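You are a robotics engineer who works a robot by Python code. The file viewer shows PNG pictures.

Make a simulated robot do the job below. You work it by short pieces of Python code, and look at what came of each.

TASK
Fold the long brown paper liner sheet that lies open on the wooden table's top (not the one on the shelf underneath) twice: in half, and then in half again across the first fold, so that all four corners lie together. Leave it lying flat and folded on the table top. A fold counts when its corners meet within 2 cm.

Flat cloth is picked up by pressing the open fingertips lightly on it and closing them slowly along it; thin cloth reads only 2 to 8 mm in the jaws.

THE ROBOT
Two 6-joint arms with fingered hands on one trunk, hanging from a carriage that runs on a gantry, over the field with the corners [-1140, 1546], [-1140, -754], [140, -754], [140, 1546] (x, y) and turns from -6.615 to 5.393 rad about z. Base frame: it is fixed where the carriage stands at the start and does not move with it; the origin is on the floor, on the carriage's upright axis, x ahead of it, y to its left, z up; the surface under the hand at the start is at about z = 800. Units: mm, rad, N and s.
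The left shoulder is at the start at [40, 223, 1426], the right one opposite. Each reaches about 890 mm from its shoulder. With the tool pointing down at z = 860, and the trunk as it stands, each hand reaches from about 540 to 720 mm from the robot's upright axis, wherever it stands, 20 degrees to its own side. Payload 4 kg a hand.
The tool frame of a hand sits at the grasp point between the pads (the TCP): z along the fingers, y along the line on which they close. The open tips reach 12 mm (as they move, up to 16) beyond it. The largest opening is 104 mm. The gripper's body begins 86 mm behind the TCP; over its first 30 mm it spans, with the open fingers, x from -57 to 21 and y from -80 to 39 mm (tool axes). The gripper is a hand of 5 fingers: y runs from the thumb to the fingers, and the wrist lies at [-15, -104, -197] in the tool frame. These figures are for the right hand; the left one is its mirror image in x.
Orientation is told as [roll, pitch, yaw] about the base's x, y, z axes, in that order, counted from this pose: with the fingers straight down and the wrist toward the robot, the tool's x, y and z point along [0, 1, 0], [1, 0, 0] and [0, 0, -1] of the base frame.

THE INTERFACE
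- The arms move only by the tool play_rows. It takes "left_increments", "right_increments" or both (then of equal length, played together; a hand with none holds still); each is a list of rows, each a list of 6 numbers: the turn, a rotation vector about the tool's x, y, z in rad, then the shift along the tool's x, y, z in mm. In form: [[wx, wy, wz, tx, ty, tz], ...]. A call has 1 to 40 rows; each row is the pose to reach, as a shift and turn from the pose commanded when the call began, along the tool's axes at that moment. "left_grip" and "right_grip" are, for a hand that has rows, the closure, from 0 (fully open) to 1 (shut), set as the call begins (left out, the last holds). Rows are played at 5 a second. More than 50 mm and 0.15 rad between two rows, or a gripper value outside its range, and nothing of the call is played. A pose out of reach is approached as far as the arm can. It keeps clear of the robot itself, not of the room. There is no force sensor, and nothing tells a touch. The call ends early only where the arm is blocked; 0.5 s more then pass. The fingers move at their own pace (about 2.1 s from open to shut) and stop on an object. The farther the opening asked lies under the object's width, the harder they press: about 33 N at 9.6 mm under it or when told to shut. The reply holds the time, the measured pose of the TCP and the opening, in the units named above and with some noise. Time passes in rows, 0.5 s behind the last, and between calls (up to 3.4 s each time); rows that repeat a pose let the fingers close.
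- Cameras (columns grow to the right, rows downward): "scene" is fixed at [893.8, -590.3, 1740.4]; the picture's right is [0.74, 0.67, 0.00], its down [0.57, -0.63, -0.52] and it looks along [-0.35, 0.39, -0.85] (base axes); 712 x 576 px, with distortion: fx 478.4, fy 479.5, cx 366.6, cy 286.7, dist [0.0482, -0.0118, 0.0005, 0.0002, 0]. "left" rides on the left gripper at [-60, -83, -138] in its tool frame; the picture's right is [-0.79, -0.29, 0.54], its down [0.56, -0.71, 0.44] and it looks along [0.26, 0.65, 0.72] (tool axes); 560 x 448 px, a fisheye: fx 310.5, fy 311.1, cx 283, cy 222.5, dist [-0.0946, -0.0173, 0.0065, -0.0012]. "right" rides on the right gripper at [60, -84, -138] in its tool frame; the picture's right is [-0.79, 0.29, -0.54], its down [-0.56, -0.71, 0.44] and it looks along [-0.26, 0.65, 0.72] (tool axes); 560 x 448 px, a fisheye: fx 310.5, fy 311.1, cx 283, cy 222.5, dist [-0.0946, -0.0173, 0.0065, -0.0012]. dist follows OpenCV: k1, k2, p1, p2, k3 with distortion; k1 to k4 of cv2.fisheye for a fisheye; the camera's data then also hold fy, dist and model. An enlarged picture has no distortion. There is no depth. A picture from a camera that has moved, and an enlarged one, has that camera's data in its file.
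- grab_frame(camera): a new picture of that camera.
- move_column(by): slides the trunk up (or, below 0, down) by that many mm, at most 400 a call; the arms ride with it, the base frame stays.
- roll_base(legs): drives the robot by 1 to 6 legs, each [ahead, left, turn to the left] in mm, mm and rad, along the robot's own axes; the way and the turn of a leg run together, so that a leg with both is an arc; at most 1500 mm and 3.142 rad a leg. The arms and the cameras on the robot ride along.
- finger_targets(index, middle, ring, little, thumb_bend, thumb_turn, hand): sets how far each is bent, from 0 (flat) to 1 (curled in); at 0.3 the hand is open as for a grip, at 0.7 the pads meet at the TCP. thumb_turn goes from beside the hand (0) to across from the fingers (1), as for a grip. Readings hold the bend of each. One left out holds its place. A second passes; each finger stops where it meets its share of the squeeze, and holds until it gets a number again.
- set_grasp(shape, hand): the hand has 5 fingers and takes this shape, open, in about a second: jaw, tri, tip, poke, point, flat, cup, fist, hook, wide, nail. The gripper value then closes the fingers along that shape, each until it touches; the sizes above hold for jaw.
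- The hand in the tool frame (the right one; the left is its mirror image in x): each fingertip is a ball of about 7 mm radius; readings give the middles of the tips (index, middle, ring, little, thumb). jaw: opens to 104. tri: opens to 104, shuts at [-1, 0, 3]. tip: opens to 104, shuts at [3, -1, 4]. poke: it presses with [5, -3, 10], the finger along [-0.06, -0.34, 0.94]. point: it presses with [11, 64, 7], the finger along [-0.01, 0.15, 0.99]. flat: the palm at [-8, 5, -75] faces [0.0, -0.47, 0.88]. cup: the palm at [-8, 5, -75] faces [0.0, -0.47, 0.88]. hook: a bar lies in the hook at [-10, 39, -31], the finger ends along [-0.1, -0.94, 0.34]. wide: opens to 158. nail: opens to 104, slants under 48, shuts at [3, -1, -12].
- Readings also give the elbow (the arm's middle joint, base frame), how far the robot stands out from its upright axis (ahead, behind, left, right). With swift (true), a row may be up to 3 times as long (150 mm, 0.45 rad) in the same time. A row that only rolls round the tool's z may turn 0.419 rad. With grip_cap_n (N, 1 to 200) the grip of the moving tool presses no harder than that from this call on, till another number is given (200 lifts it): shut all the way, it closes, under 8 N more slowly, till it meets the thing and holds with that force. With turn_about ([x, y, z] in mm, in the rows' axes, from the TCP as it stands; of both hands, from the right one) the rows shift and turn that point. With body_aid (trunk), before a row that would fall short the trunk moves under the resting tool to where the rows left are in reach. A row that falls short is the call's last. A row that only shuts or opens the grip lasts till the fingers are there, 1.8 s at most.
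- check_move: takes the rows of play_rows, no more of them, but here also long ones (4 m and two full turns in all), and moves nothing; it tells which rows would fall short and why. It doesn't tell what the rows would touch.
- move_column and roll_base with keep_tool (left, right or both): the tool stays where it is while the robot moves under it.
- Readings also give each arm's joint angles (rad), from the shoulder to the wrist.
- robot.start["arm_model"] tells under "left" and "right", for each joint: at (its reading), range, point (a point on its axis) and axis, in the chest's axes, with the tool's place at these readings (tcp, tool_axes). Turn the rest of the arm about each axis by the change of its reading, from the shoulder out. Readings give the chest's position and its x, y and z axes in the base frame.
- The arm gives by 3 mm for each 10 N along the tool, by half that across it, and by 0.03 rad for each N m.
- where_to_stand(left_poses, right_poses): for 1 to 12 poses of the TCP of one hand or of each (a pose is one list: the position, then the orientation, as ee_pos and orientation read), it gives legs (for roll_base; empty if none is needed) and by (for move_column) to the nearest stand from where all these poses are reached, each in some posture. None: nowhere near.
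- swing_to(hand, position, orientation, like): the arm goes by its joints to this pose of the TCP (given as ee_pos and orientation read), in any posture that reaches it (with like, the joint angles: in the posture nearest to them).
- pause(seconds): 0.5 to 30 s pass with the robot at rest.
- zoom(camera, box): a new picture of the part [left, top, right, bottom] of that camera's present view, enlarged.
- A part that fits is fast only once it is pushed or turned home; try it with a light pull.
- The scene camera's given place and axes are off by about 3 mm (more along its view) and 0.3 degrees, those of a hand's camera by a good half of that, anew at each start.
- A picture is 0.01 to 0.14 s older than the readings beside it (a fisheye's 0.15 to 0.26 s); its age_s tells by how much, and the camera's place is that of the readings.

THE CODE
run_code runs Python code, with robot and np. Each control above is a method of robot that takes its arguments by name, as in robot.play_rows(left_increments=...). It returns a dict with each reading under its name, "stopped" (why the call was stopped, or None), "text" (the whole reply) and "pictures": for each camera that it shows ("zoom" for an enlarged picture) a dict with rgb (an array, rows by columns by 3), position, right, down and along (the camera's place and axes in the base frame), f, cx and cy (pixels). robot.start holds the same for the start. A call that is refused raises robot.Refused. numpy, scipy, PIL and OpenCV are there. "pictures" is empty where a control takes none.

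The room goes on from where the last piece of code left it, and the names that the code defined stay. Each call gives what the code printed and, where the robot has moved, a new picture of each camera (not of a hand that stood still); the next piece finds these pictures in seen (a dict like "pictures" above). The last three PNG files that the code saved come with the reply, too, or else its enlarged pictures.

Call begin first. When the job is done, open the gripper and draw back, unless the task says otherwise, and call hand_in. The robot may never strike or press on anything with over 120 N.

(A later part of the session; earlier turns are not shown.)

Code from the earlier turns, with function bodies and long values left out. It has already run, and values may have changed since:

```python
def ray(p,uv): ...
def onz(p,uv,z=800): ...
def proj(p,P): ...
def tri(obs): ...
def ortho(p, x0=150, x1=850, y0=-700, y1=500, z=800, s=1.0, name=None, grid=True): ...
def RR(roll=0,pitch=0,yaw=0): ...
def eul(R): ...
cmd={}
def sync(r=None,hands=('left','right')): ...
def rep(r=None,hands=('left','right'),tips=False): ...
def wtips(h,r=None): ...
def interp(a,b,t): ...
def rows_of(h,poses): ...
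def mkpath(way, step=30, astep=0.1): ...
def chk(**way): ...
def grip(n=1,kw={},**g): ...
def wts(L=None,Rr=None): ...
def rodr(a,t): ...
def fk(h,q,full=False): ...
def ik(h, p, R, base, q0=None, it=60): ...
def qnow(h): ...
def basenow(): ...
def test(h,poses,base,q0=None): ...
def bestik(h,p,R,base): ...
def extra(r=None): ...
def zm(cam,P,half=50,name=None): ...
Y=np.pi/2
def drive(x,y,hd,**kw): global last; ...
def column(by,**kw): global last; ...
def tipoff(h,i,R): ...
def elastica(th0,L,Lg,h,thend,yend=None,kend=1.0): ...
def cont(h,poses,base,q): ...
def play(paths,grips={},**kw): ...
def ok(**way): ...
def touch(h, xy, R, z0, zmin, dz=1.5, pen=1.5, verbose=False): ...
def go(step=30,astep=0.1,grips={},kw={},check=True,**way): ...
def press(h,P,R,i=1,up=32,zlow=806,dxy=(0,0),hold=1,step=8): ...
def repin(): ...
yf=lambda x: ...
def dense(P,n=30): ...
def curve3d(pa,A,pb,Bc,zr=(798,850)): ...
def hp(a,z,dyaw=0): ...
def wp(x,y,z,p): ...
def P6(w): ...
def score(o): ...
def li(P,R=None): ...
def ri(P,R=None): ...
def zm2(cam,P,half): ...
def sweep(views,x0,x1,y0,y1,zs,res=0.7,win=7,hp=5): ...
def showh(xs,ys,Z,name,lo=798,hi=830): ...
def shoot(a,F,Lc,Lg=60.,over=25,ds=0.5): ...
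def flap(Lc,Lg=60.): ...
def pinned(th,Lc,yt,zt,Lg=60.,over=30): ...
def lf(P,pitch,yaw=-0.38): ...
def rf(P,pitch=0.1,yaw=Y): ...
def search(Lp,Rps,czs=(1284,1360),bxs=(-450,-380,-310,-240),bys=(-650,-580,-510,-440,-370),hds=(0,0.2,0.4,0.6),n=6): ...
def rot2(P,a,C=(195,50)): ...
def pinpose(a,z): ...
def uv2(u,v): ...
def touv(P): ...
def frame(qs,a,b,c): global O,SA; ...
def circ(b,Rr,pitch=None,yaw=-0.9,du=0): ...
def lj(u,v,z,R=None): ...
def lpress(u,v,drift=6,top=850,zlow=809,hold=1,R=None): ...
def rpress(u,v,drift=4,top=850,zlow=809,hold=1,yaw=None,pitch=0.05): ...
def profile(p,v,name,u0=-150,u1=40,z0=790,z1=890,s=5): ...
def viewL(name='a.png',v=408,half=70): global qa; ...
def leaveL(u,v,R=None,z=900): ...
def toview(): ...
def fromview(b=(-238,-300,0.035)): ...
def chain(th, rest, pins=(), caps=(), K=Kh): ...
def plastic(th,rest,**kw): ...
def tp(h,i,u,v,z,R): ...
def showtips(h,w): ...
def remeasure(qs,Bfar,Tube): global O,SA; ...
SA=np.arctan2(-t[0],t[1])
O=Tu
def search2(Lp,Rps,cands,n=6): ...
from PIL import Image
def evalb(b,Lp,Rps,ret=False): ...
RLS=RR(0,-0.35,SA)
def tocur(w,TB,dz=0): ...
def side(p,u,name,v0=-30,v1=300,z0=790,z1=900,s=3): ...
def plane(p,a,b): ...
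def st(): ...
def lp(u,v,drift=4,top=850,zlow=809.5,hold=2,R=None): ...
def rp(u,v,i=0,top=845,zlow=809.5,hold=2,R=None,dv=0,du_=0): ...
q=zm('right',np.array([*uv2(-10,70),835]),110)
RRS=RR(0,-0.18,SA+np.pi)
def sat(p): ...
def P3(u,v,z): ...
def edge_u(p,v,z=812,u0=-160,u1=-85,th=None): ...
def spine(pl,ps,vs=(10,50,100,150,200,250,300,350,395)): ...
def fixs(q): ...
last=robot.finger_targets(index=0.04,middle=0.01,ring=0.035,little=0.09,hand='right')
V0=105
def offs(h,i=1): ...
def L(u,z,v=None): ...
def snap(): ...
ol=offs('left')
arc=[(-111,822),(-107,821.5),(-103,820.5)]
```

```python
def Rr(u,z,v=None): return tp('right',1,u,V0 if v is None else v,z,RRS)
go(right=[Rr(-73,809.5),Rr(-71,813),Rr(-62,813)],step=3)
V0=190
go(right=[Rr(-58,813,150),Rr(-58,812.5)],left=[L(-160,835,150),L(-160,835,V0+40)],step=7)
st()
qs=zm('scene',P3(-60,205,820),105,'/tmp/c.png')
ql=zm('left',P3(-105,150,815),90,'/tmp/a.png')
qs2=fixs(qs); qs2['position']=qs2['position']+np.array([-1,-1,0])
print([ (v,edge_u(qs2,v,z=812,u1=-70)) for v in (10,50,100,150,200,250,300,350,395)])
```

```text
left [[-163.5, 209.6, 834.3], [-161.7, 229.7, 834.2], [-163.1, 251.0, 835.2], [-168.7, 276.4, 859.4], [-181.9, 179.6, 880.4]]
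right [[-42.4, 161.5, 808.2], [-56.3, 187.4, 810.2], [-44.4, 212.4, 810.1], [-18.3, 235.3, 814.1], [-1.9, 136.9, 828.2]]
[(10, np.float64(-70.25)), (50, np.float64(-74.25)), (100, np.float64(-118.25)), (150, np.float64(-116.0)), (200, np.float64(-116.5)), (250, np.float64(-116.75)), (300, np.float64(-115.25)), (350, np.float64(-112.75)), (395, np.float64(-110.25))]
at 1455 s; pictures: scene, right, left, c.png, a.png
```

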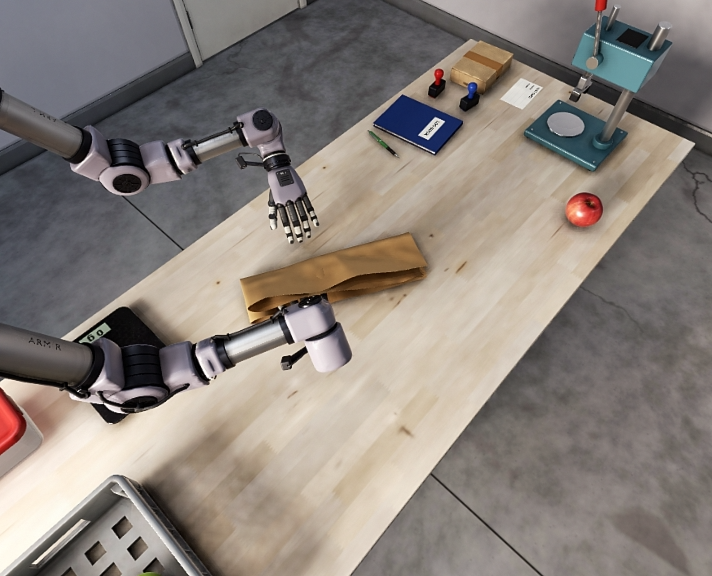

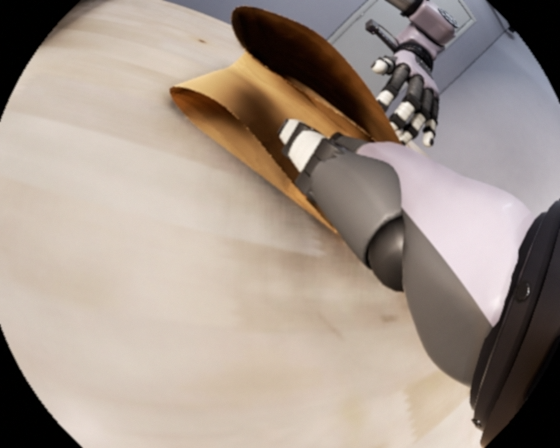

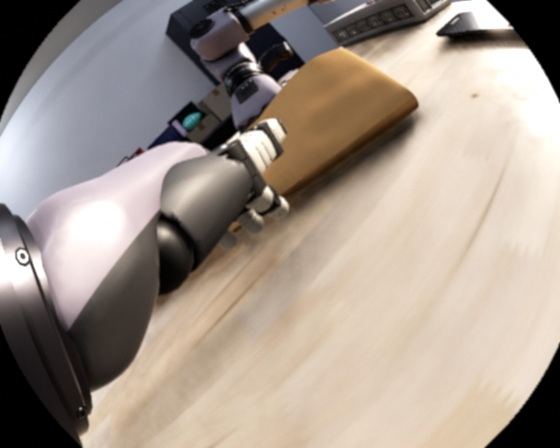

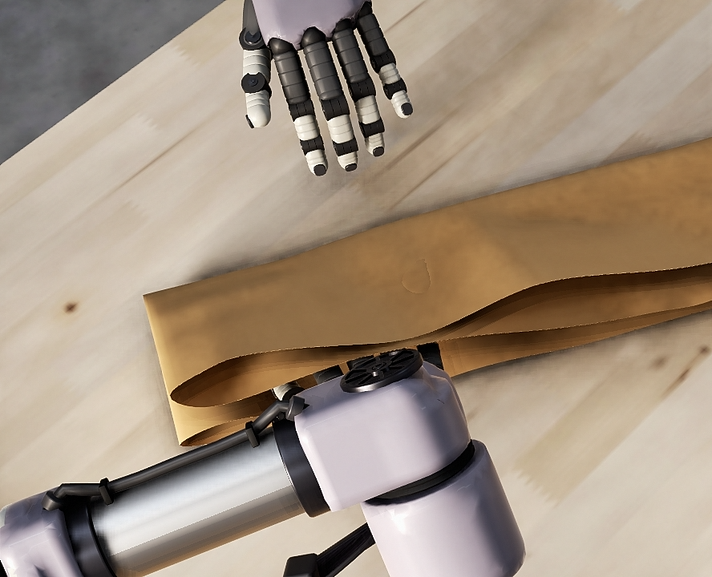

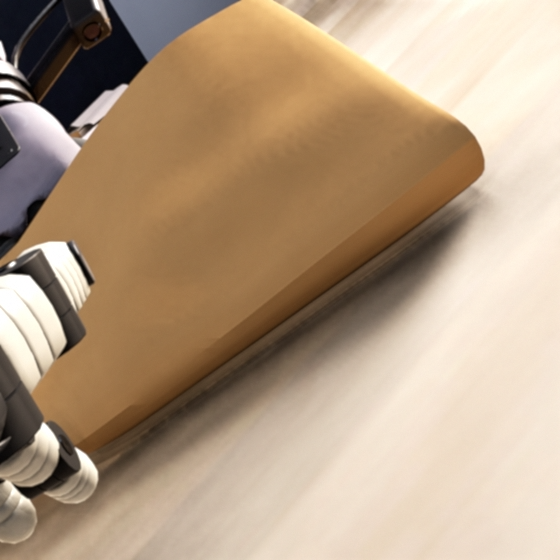

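```python
go(right=[Rr(-50,817)],step=3)
print(ok(left=[L(-104,850,280),L(-106,810,280)]))
go(left=[L(-140,850,270),L(-104,848,280)],step=15)
go(left=[L(-106,816,280),L(-106,812,280),L(-106,809.5,280)],step=6)
st()
go(left=[L(-108,809.5,245)],step=6)
st()
qs=zm('scene',P3(-60,230,820),115,'/tmp/c.png')
```

```text
every row is in reach
left [[-108.6, 259.4, 809.1], [-106.9, 279.5, 809.0], [-108.4, 300.8, 810.0], [-114.1, 326.3, 834.2], [-127.1, 229.4, 855.2]]
right [[-34.7, 162.8, 813.2], [-48.6, 188.7, 815.2], [-36.7, 213.7, 815.1], [-10.5, 236.6, 819.1], [5.8, 138.2, 833.2]]
left [[-110.1, 223.7, 809.2], [-108.5, 243.8, 809.1], [-110.0, 265.1, 810.2], [-115.8, 290.5, 834.4], [-128.5, 193.6, 855.2]]
right [[-34.6, 162.6, 813.0], [-48.5, 188.5, 815.0], [-36.6, 213.5, 814.9], [-10.5, 236.5, 818.9], [5.9, 138.0, 833.0]]
at 1463 s; pictures: scene, right, left, c.png
```

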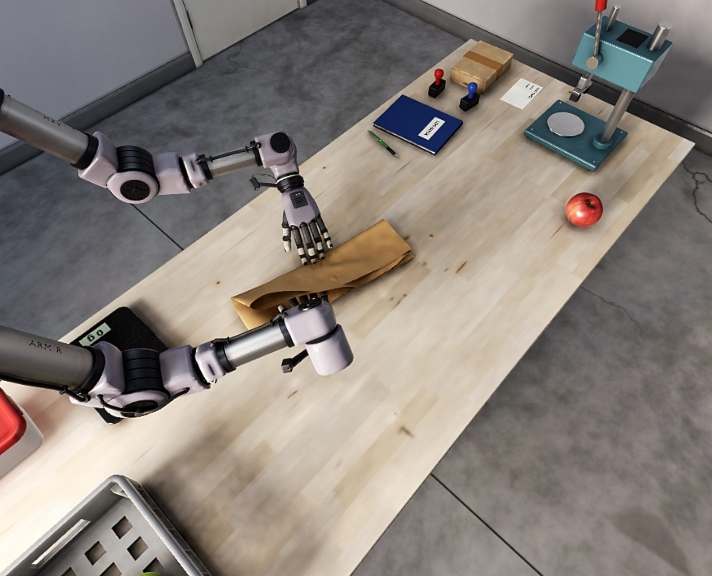

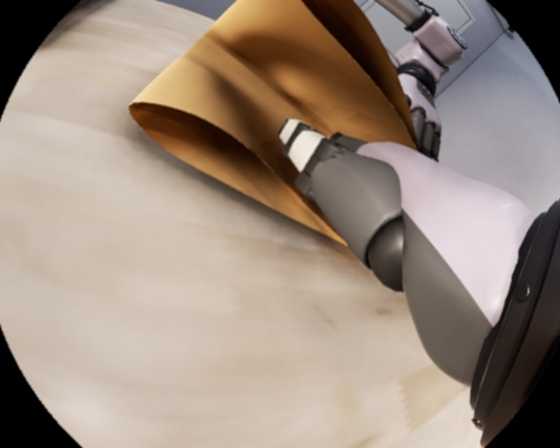

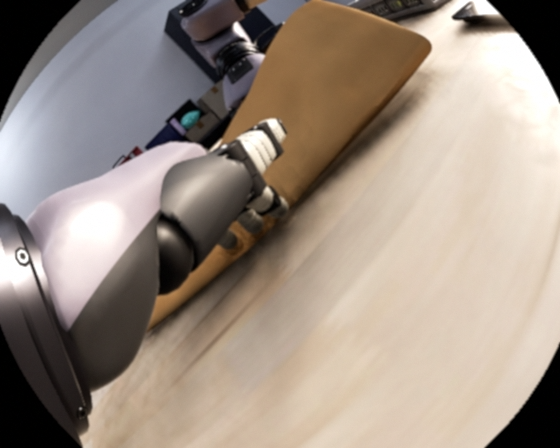

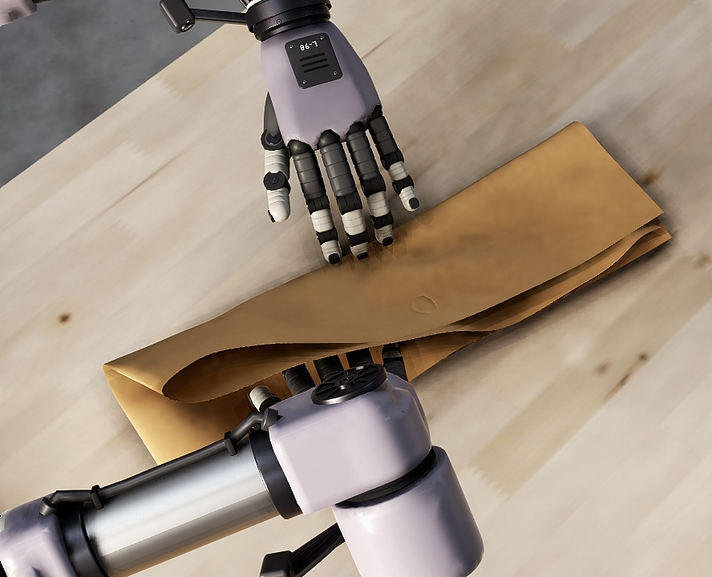

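```python
go(right=[Rr(-30,815,195),Rr(0,815,205),Rr(40,818,215),Rr(70,825,215)],step=6)
qs=zm('scene',P3(-60,230,820),115,'/tmp/c.png')
```

```text
at 1468 s; pictures: scene, right, c.png
```

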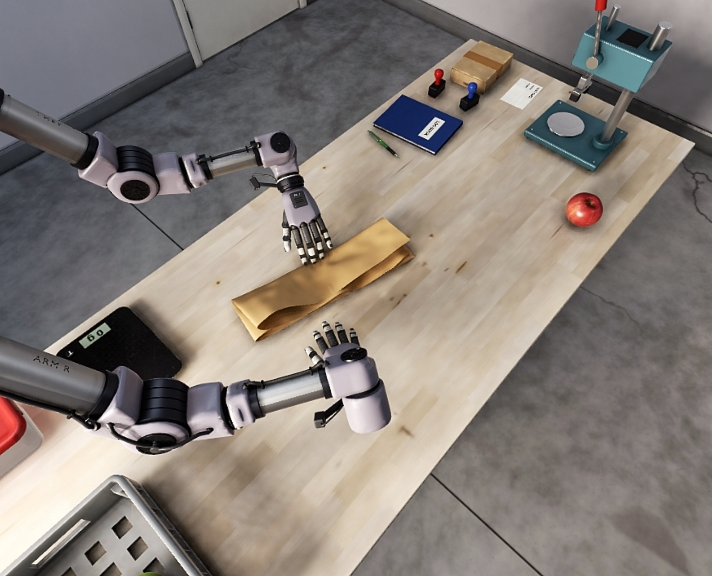

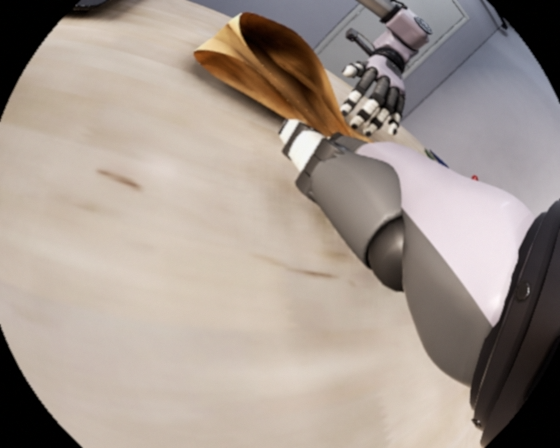

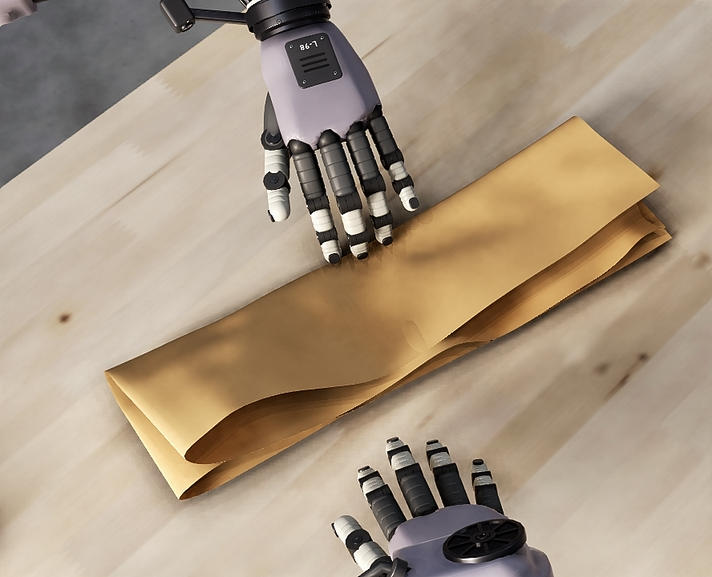

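```python
qs2=fixs(qs)
A=touv(onz(qs2,[(106,371),(575,115)],815)); print(A, np.arctan2(A[1,0]-A[0,0],A[1,1]-A[0,1]))
ang=np.arctan2(A[1,0]-A[0,0],A[1,1]-A[0,1])
go(right=[Rr(110,870,200)])
way=[tp('left',1,-109-6*k/5,245-4*k,809.0,RR(0,-0.35,SA+ang*k/5)) for k in range(6)]
print(ok(left=way))
go(left=way,astep=0.03,step=4); st()
qs=zm('scene',P3(-60,230,820),115,'/tmp/c.png')
```

```text
[[ -69.5   40.3]
 [-168.1  443.9]] -0.2395169990305762
every row is in reach
left [[-121.3, 205.2, 808.5], [-114.3, 224.9, 808.6], [-111.3, 245.4, 809.3], [-110.8, 271.5, 833.5], [-146.4, 180.5, 854.6]]
right [[125.4, 172.3, 864.3], [111.5, 198.2, 866.3], [123.4, 223.2, 866.2], [149.5, 246.2, 870.2], [165.9, 147.8, 884.3]]
at 1472 s; pictures: scene, right, left, c.png
```

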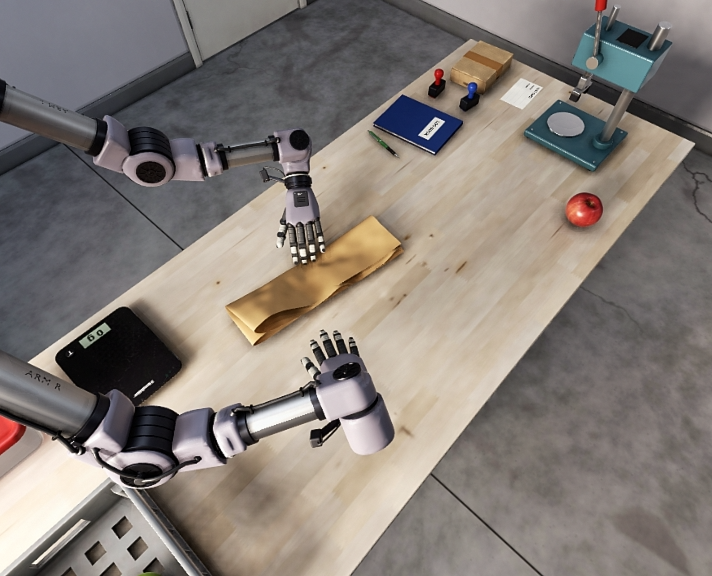

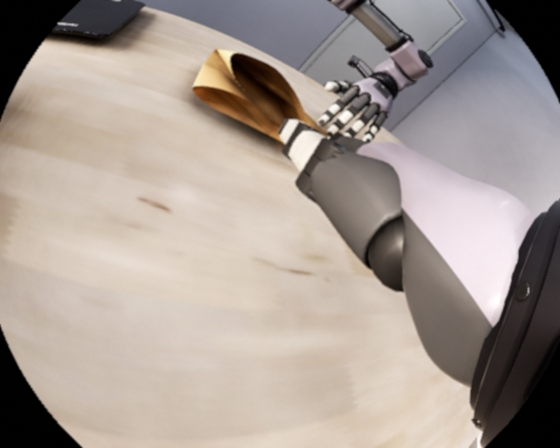

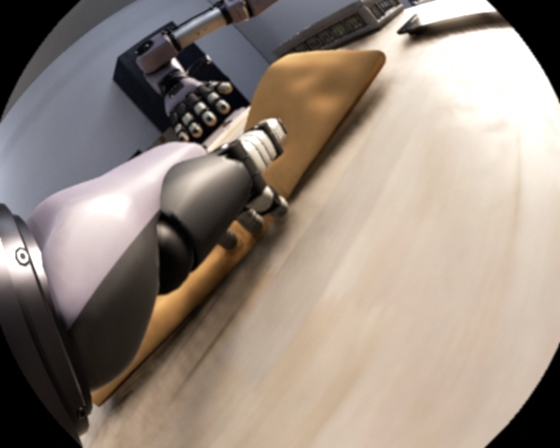

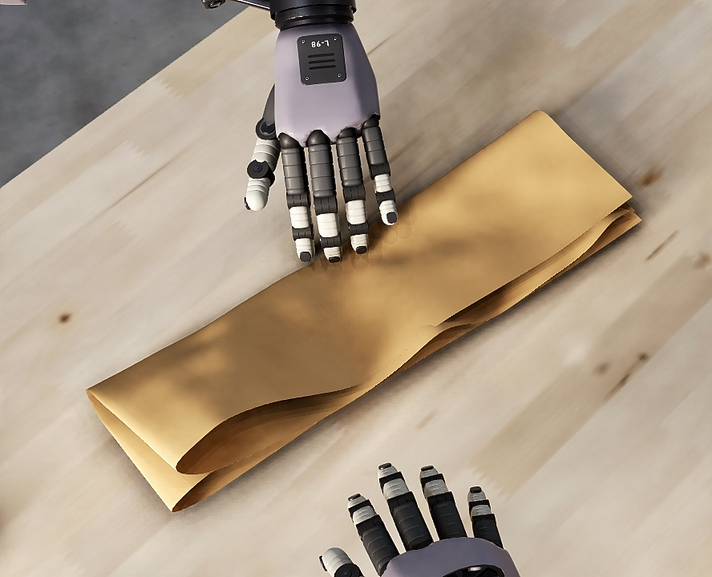

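```python
Rn=cmd['left'][1]
go(left=[tp('left',1,-115,225,815,Rn),tp('left',1,-115,225,830,Rn),tp('left',1,-130,225,870,Rn)],step=5)
go(left=[tp('left',1,-200,200,900,RLS)],right=[Rr(110,915,200)])
qs=zm('scene',P3(-60,230,820),115,'/tmp/c.png')
qz=zm('scene',P3(-20,260,820),45,'/tmp/b.png')
qr=zm('right',P3(30,70,830),110,'/tmp/a.png')
```

```text
at 1477 s; pictures: scene, right, left, c.png, b.png, a.png
```

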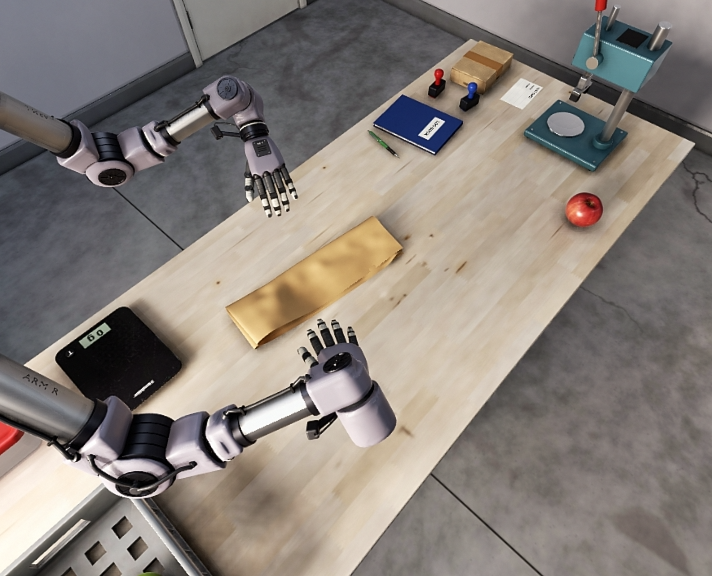

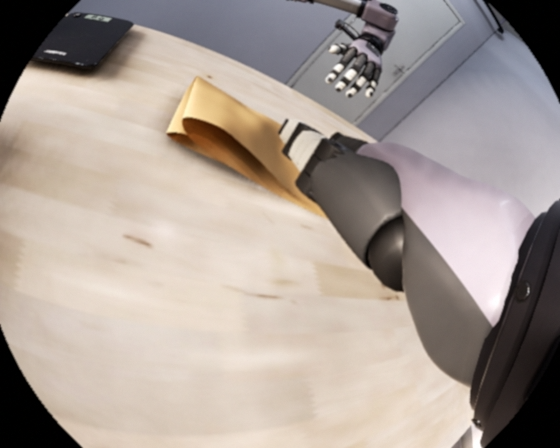

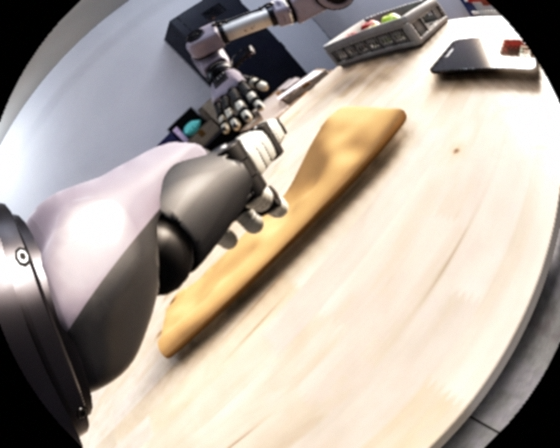

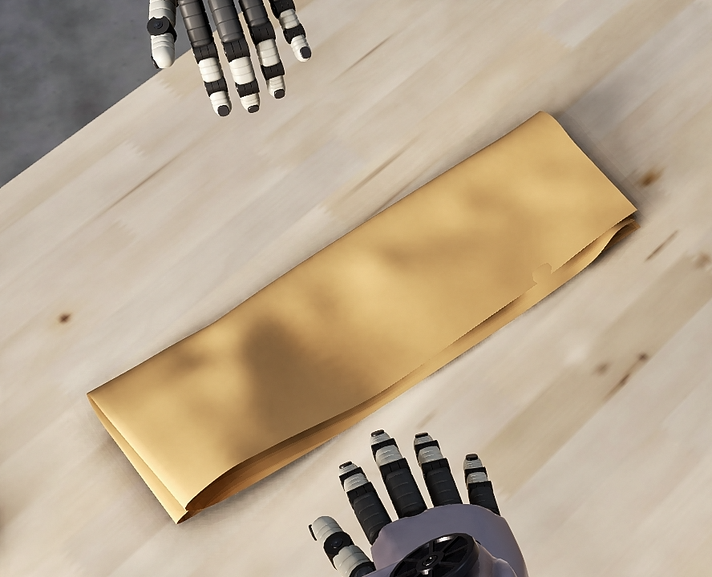

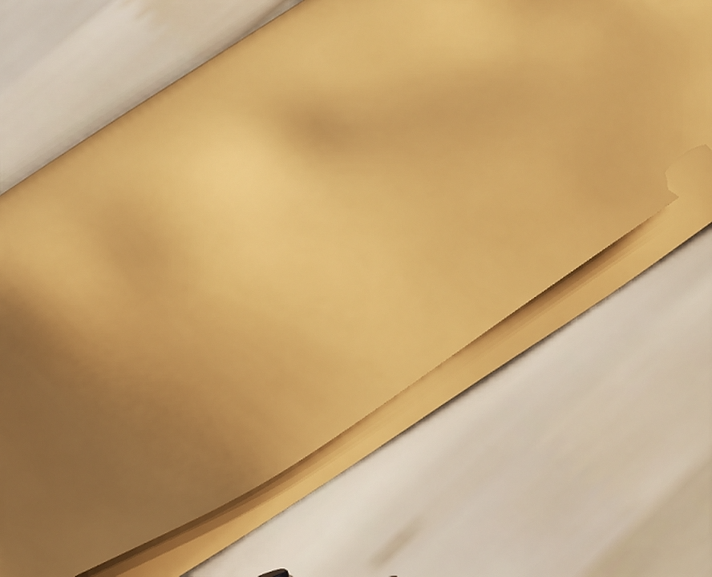

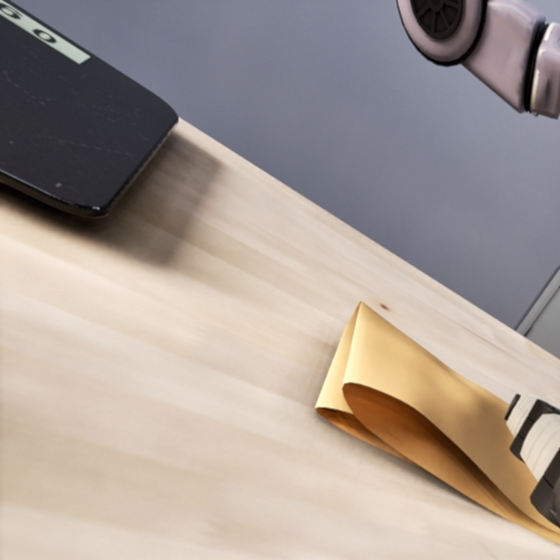

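```python
qs2=fixs(qs)
a=onz(qs2,[(177,524)],803)[0]; b=onz(qs2,[(639,224)],802)[0]; c=onz(qs2,[(87,393)],818)[0]; d=onz(qs2,[(543,111)],822)[0]
print(a,b,c,d, onz(qr,(315,407),803))
print('far edge ang',np.arctan2(-(b-a)[0],(b-a)[1]),'spine ang',np.arctan2(-(d-c)[0],(d-c)[1]))
SA_old,O_old=SA,O.copy()
SA=float(np.arctan2(-(d-c)[0],(d-c)[1])); O=a[:2].copy()
print(SA,O,touv(np.array([a,b,c,d])))
RLS=RR(0,-0.35,SA); RRS=RR(0,-0.18,SA+np.pi)
t=np.array([-np.sin(SA),np.cos(SA),0])
W=tp('right',1,20,200,880,RRS); print(ok(right=[W]))
```

```text
[ 427.5 -436.8  803. ] [499.2 -29.7 802. ] [ 310.5 -415.7  818. ] [379.7  -8.1 822. ] [[ 424.9 -438.6  803. ]]
far edge ang -0.1741638979209333 spine ang -0.16818496149671214
-0.16818496149671214 [ 427.5 -436.8] [[   0.     0. ]
 [   2.5  413.4]
 [-118.9    1.2]
 [-118.9  414.6]]
every row is in reach
at 1477 s; pictures: scene
```

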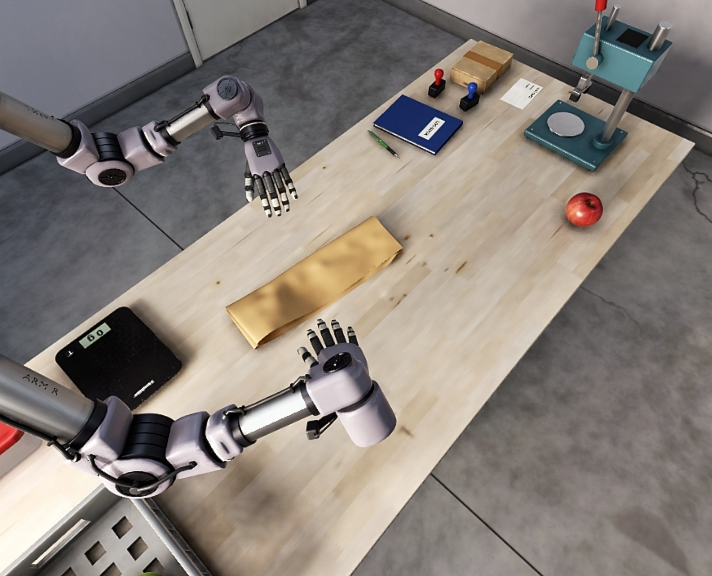

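```python
go(right=[tp('right',1,50,215,880,RRS)])
q=zm('right',P3(-5,70,825),100,'/tmp/a.png')
side(q,0,'/tmp/b.png',v1=260,z1=880,s=4)
print(touv(q['position']),q['position'][2])
qs=zm('scene',P3(-30,70,820),45,'/tmp/c.png')
```

```text
right hand would fall short: row 1 (row 1: the arm is stretched; short by 22.0 mm and 0.052 rad; the last pose is in reach with the trunk moved by -100.0 mm; with body_aid the robot looks for a place 
Traceback (most recent call last):
  File "code275", line 1, in <module>
    go(right=[tp('right',1,50,215,880,RRS)])
    ~~^^^^^^^^^^^^^^^^^^^^^^^^^^^^^^^^^^^^^^
  File "code36", line 6, in go
    if 'every row' not in t: print(t); raise RuntimeError('not in reach')
                                       ^^^^^^^^^^^^^^^^^^^^^^^^^^^^^^^^^^
RuntimeError: not in reach
at 1477 s; pictures: scene
```

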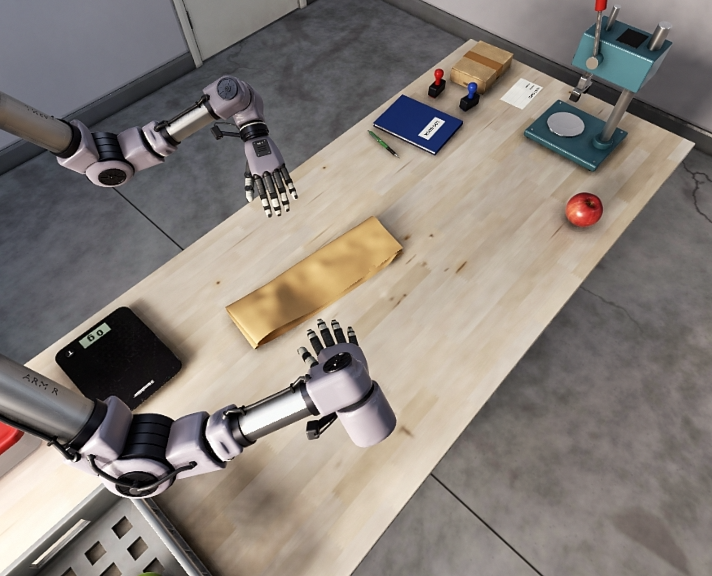

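```python
go(right=[tp('right',1,20,200,880,RRS)])
q=zm('right',P3(-5,60,825),100,'/tmp/a.png')
side(q,0,'/tmp/b.png',v1=260,z1=880,s=4)
print(touv(q['position']),q['position'][2])
```

```text
[228.3 128.4] 960.1
at 1478 s; pictures: scene, right, a.png, b.png
```

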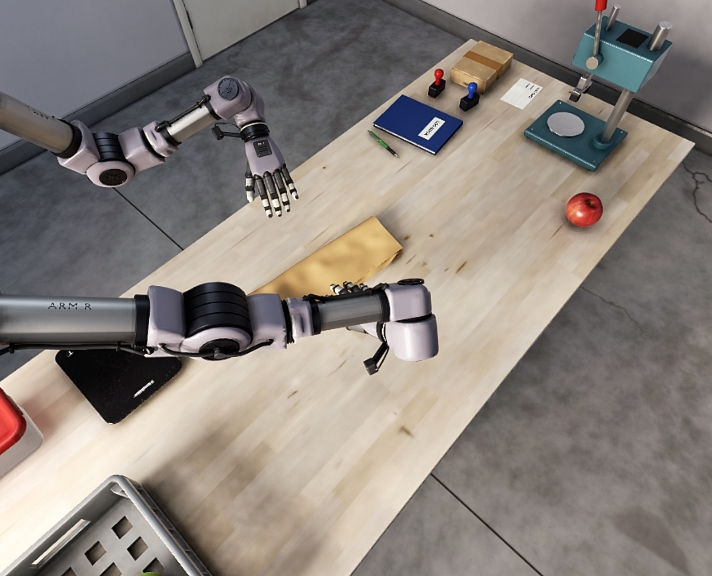

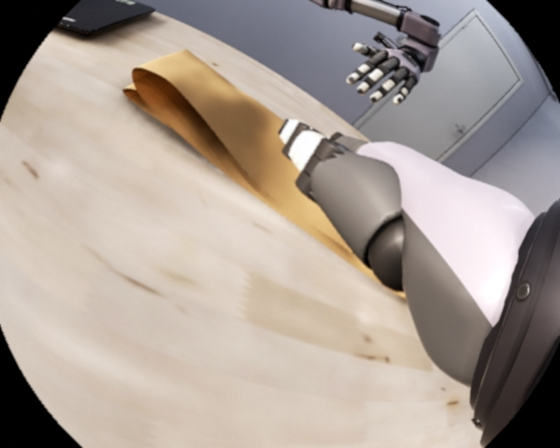

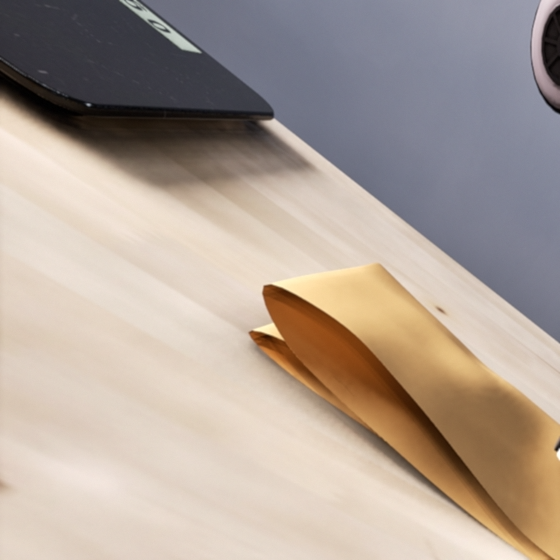

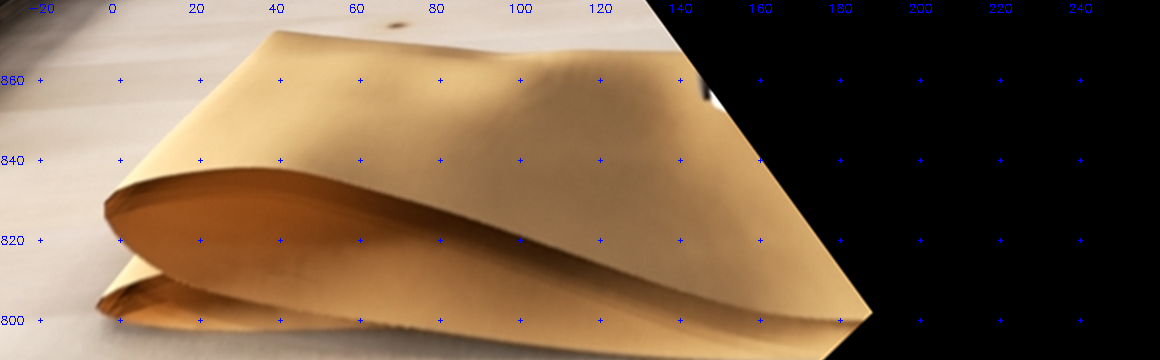

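```python
go(right=[tp('right',1,-20,130,960,RR(0,-0.1,SA_old+np.pi))],left=[tp('left',1,-300,150,960,RR(0,-0.35,SA_old))])
column(60)
drive(-130,-25,-0.03)
column(1318-last['chest position'][2])
rep()
```

```text
chest [137.6, -687.9, 1361.7] None
base [-133.1, -31.9, -0.047] [-132.5, -32.9, 1360.3] None
chest [-132.3, -33.6, 1319.9] None
left [278.4 191.5 959. ] d [0. 0. 0.] ori [0.0, -0.35, -1.612] w 43.5 bend [0.31, 0.3, 0.31, 0.21, 0.74, 0.01]
right [ 323.1 -248.1  946.7] d [0. 0. 0.] ori [0.006, -0.097, 1.529] w 36.3 bend [0.05, 0.01, 0.03, 0.09, 0.7, 0.0]
at 1489 s; pictures: scene, right, left
```

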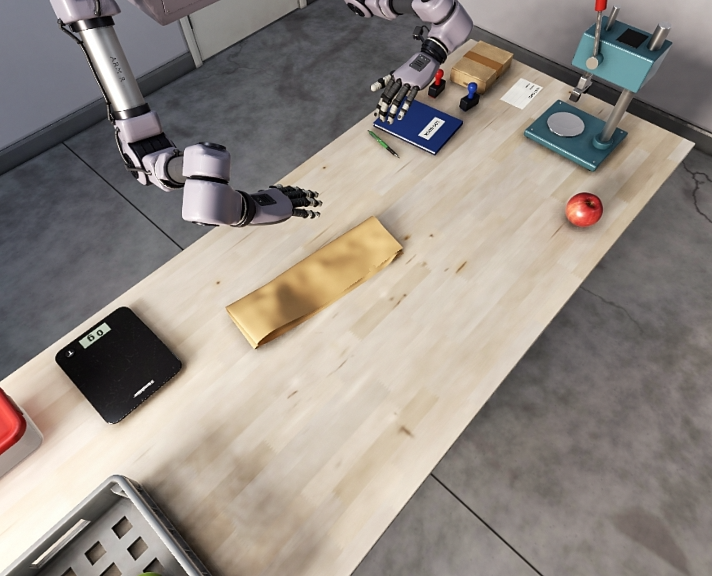

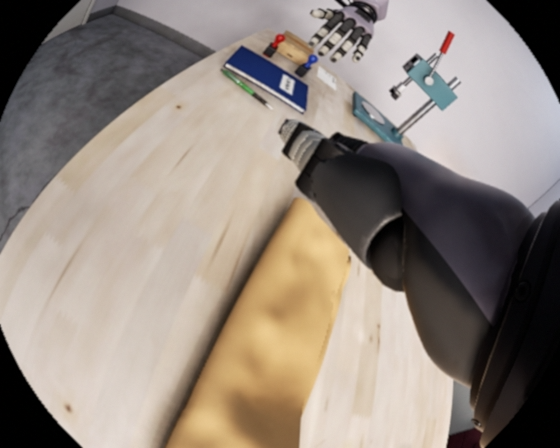

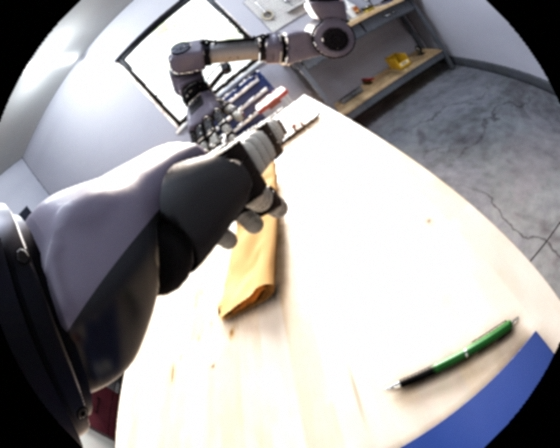

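```python
RV=RR(0,-0.35,SA-Y+0.45)
W=tp('left',0,30,490,850,RV)
go(left=[tp('left',0,0,490,930,RV),W])
ql=zm('left',P3(-50,412,812),75,'/tmp/a.png')
print(touv(ql['position']),ql['position'][2])
profile(ql,412,'/tmp/b.png',u0=-150,u1=40,z0=790,z1=860,s=5)
qs=zm('scene',P3(-20,395,812),25,'/tmp/c.png')
```

```text
left hand would fall short: row 2 (row 2: the arm is stretched; short by 12.0 mm and 0.0 rad; the last pose is in reach with the trunk moved by -150.0 mm; with body_aid the robot looks for a place fro
Traceback (most recent call last):
  File "code278", line 3, in <module>
    go(left=[tp('left',0,0,490,930,RV),W])
    ~~^^^^^^^^^^^^^^^^^^^^^^^^^^^^^^^^^^^^
  File "code36", line 6, in go
    if 'every row' not in t: print(t); raise RuntimeError('not in reach')
                                       ^^^^^^^^^^^^^^^^^^^^^^^^^^^^^^^^^^
RuntimeError: not in reach
at 1489 s; pictures: scene
```

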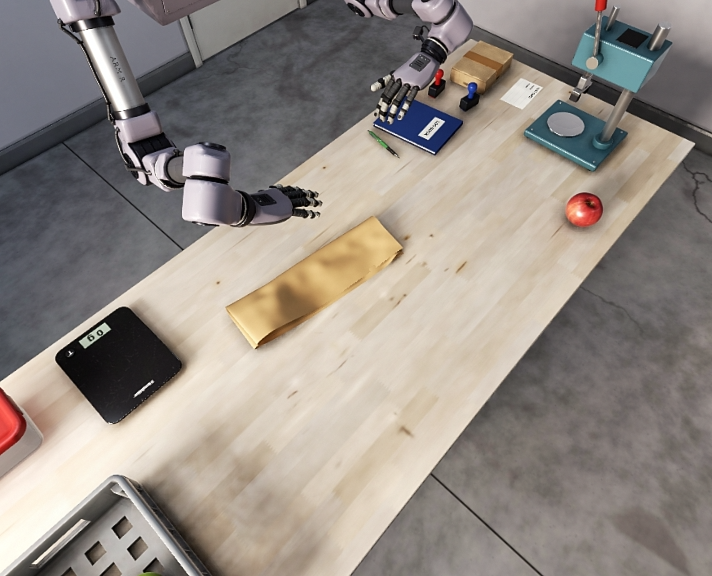

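```python
drive(-65,-30,-0.047)
go(left=[tp('left',0,0,490,930,RV),W])
ql=zm('left',P3(-50,412,812),75,'/tmp/a.png')
print(touv(ql['position']),ql['position'][2])
profile(ql,412,'/tmp/b.png',u0=-150,u1=40,z0=790,z1=860,s=5)
qs=zm('scene',P3(-20,395,812),25,'/tmp/c.png')
```

```text
base [-65.6, -30.2, -0.049] [-63.1, -31.4, 1320.7] None
[-92.9 630.6] 935.1
at 1493 s; pictures: scene, right, left, a.png, b.png, c.png
```

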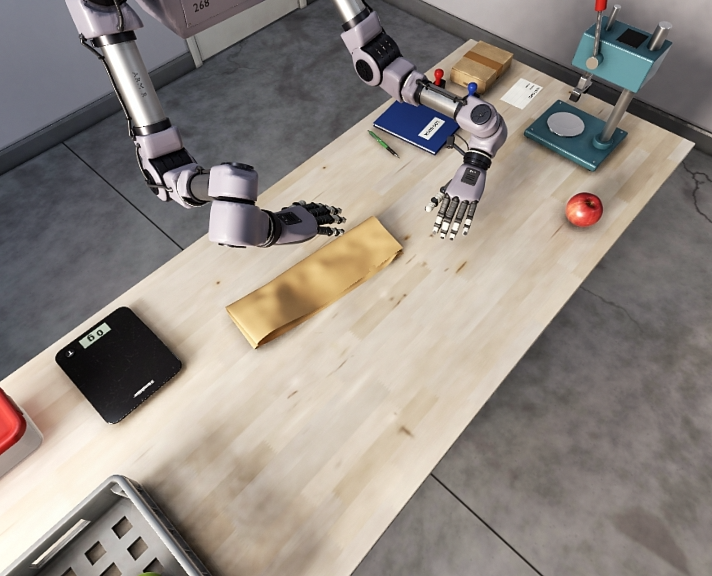

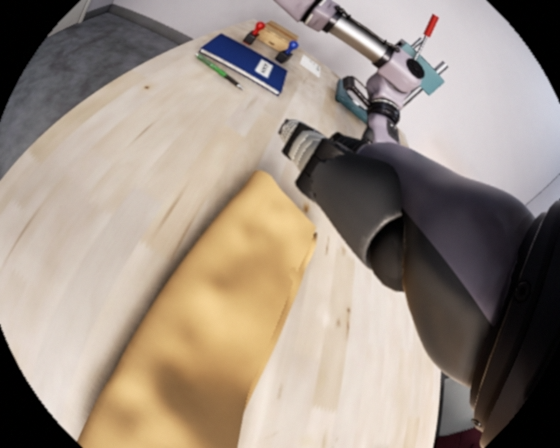

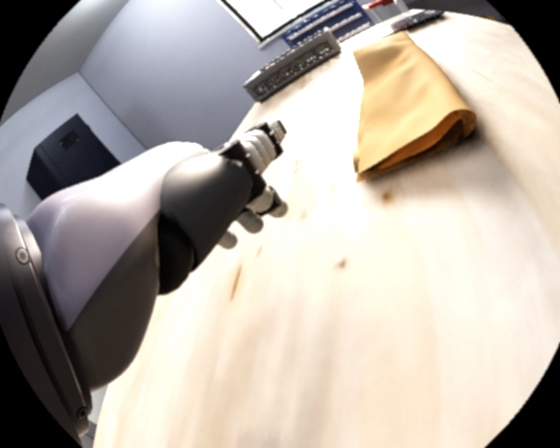

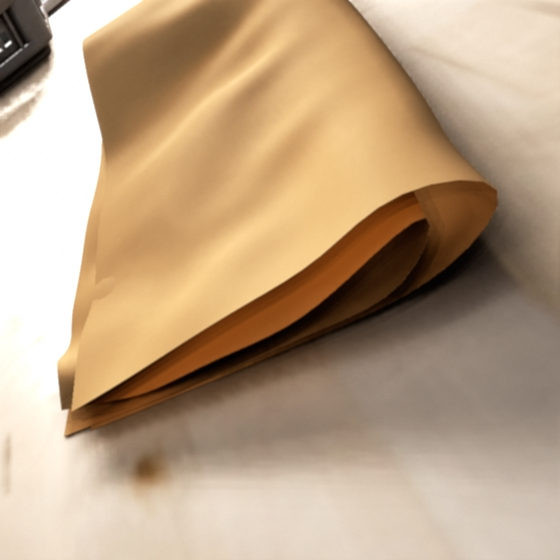

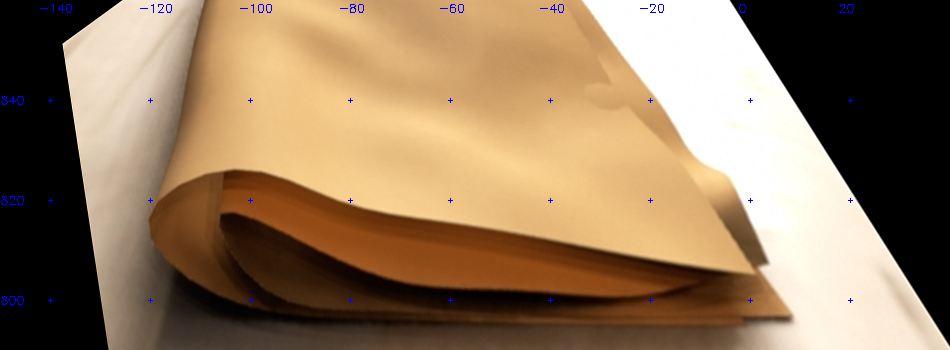

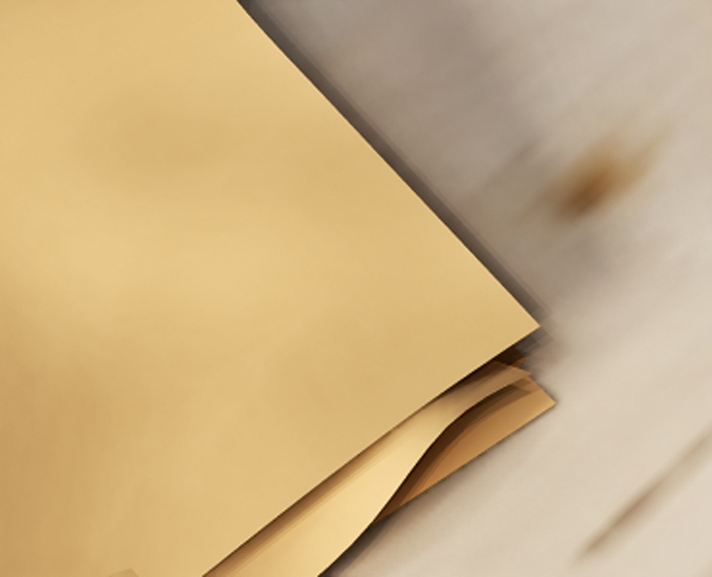

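```python
ql=zm('left',P3(-3,412,803),22,'/tmp/a.png')
qs=zm('scene',P3(0,412,803),14,'/tmp/c.png')
go(right=[tp('right',1,-60,360,900,RR(0,0.1,SA+Y-0.3))])
qr=zm('right',P3(0,410,803),40,'/tmp/b.png')
```

```text
right hand would fall short: row 1 (row 1: the arm would meet the robot's body; short by 26.0 mm and 0.105 rad; another posture of the arm reaches the last pose; with body_aid the robot looks for a pl
Traceback (most recent call last):
  File "code280", line 3, in <module>
    go(right=[tp('right',1,-60,360,900,RR(0,0.1,SA+Y-0.3))])
    ~~^^^^^^^^^^^^^^^^^^^^^^^^^^^^^^^^^^^^^^^^^^^^^^^^^^^^^^
  File "code36", line 6, in go
    if 'every row' not in t: print(t); raise RuntimeError('not in reach')
                                       ^^^^^^^^^^^^^^^^^^^^^^^^^^^^^^^^^^
RuntimeError: not in reach
at 1493 s; pictures: scene, a.png, c.png
```

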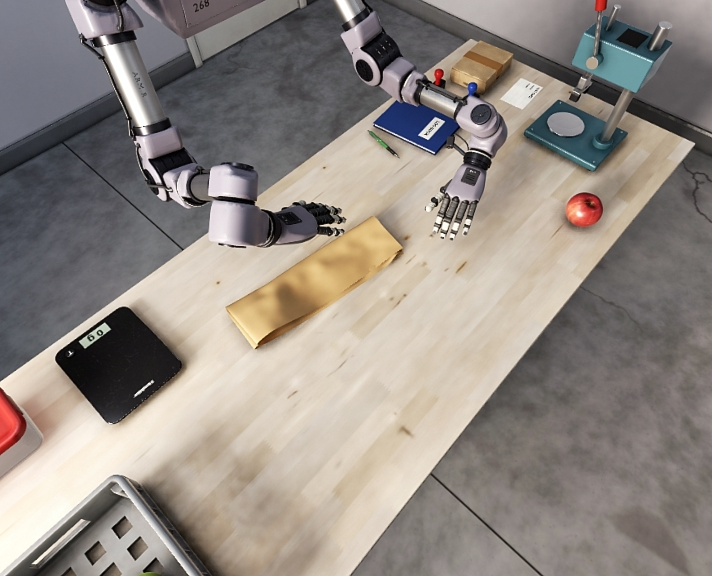

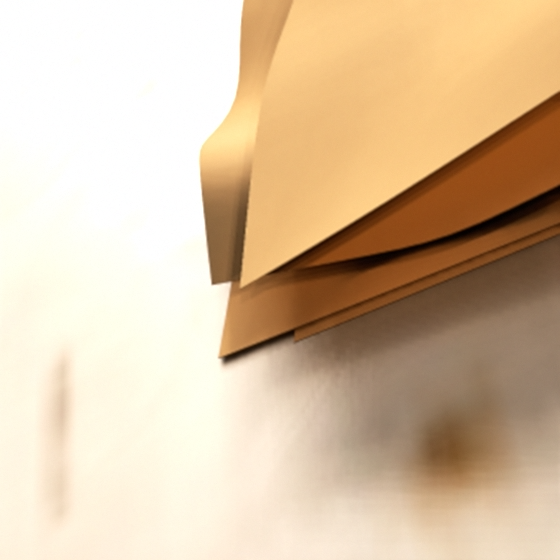

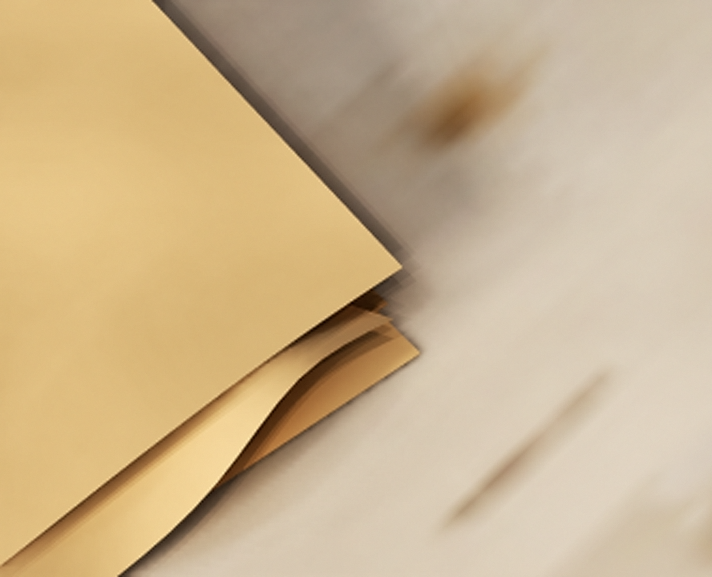

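```python
kl=onz(ql,(447,453))[0]; ks=onz(qs,(455,122))[0]; print(kl-ks)
qs2=dict(qs); qs2['position']=np.array(qs['position'])+(kl-ks)
C={}
for n,a,b in (('Bnear',(241,288),(402,267)),('Tnear',(212,284),(393,322)),('Tfar',(220,357),(420,352))):
    X,e=tri([(ql,a),(qs2,b)]); C[n]=X; print(n,touv(X).round(1),X[2].round(1),np.round(e,1))
C['Bfar']=onz(ql,(296,343),800.3)[0]; print('Bfar',touv(C['Bfar']))
import itertools
for a,b in itertools.combinations(C,2): print(a,b,np.linalg.norm(C[a]-C[b]).round(1))
```

```text
[-4.8  6.4  0. ]
Bnear [ -3.  421.3] 810.5 [0.1 0.1]
Tnear [  2.9 414.5] 808.6 [0.2 0.2]
Tfar [  5.7 418.2] 800.6 [0.1 0.1]
Bfar [ -4.8 421. ]
Bnear Tnear 9.2
Bnear Tfar 13.5
Bnear Bfar 10.4
Tnear Tfar 9.2
Tnear Bfar 13.0
Tfar Bfar 10.9
at 1493 s; pictures: none, as the robot has not moved
```

```python
go(right=[tp('right',1,-230,200,960,cmd['right'][1])])
qs=zm('scene',P3(-20,50,820),30,'/tmp/c.png')
Image.fromarray(q['rgb']).resize((1120,1120),Image.BICUBIC).crop((440,460,1120,1120)).save('/tmp/a.png')
```

```text
at 1495 s; pictures: scene, right, c.png, a.png
```

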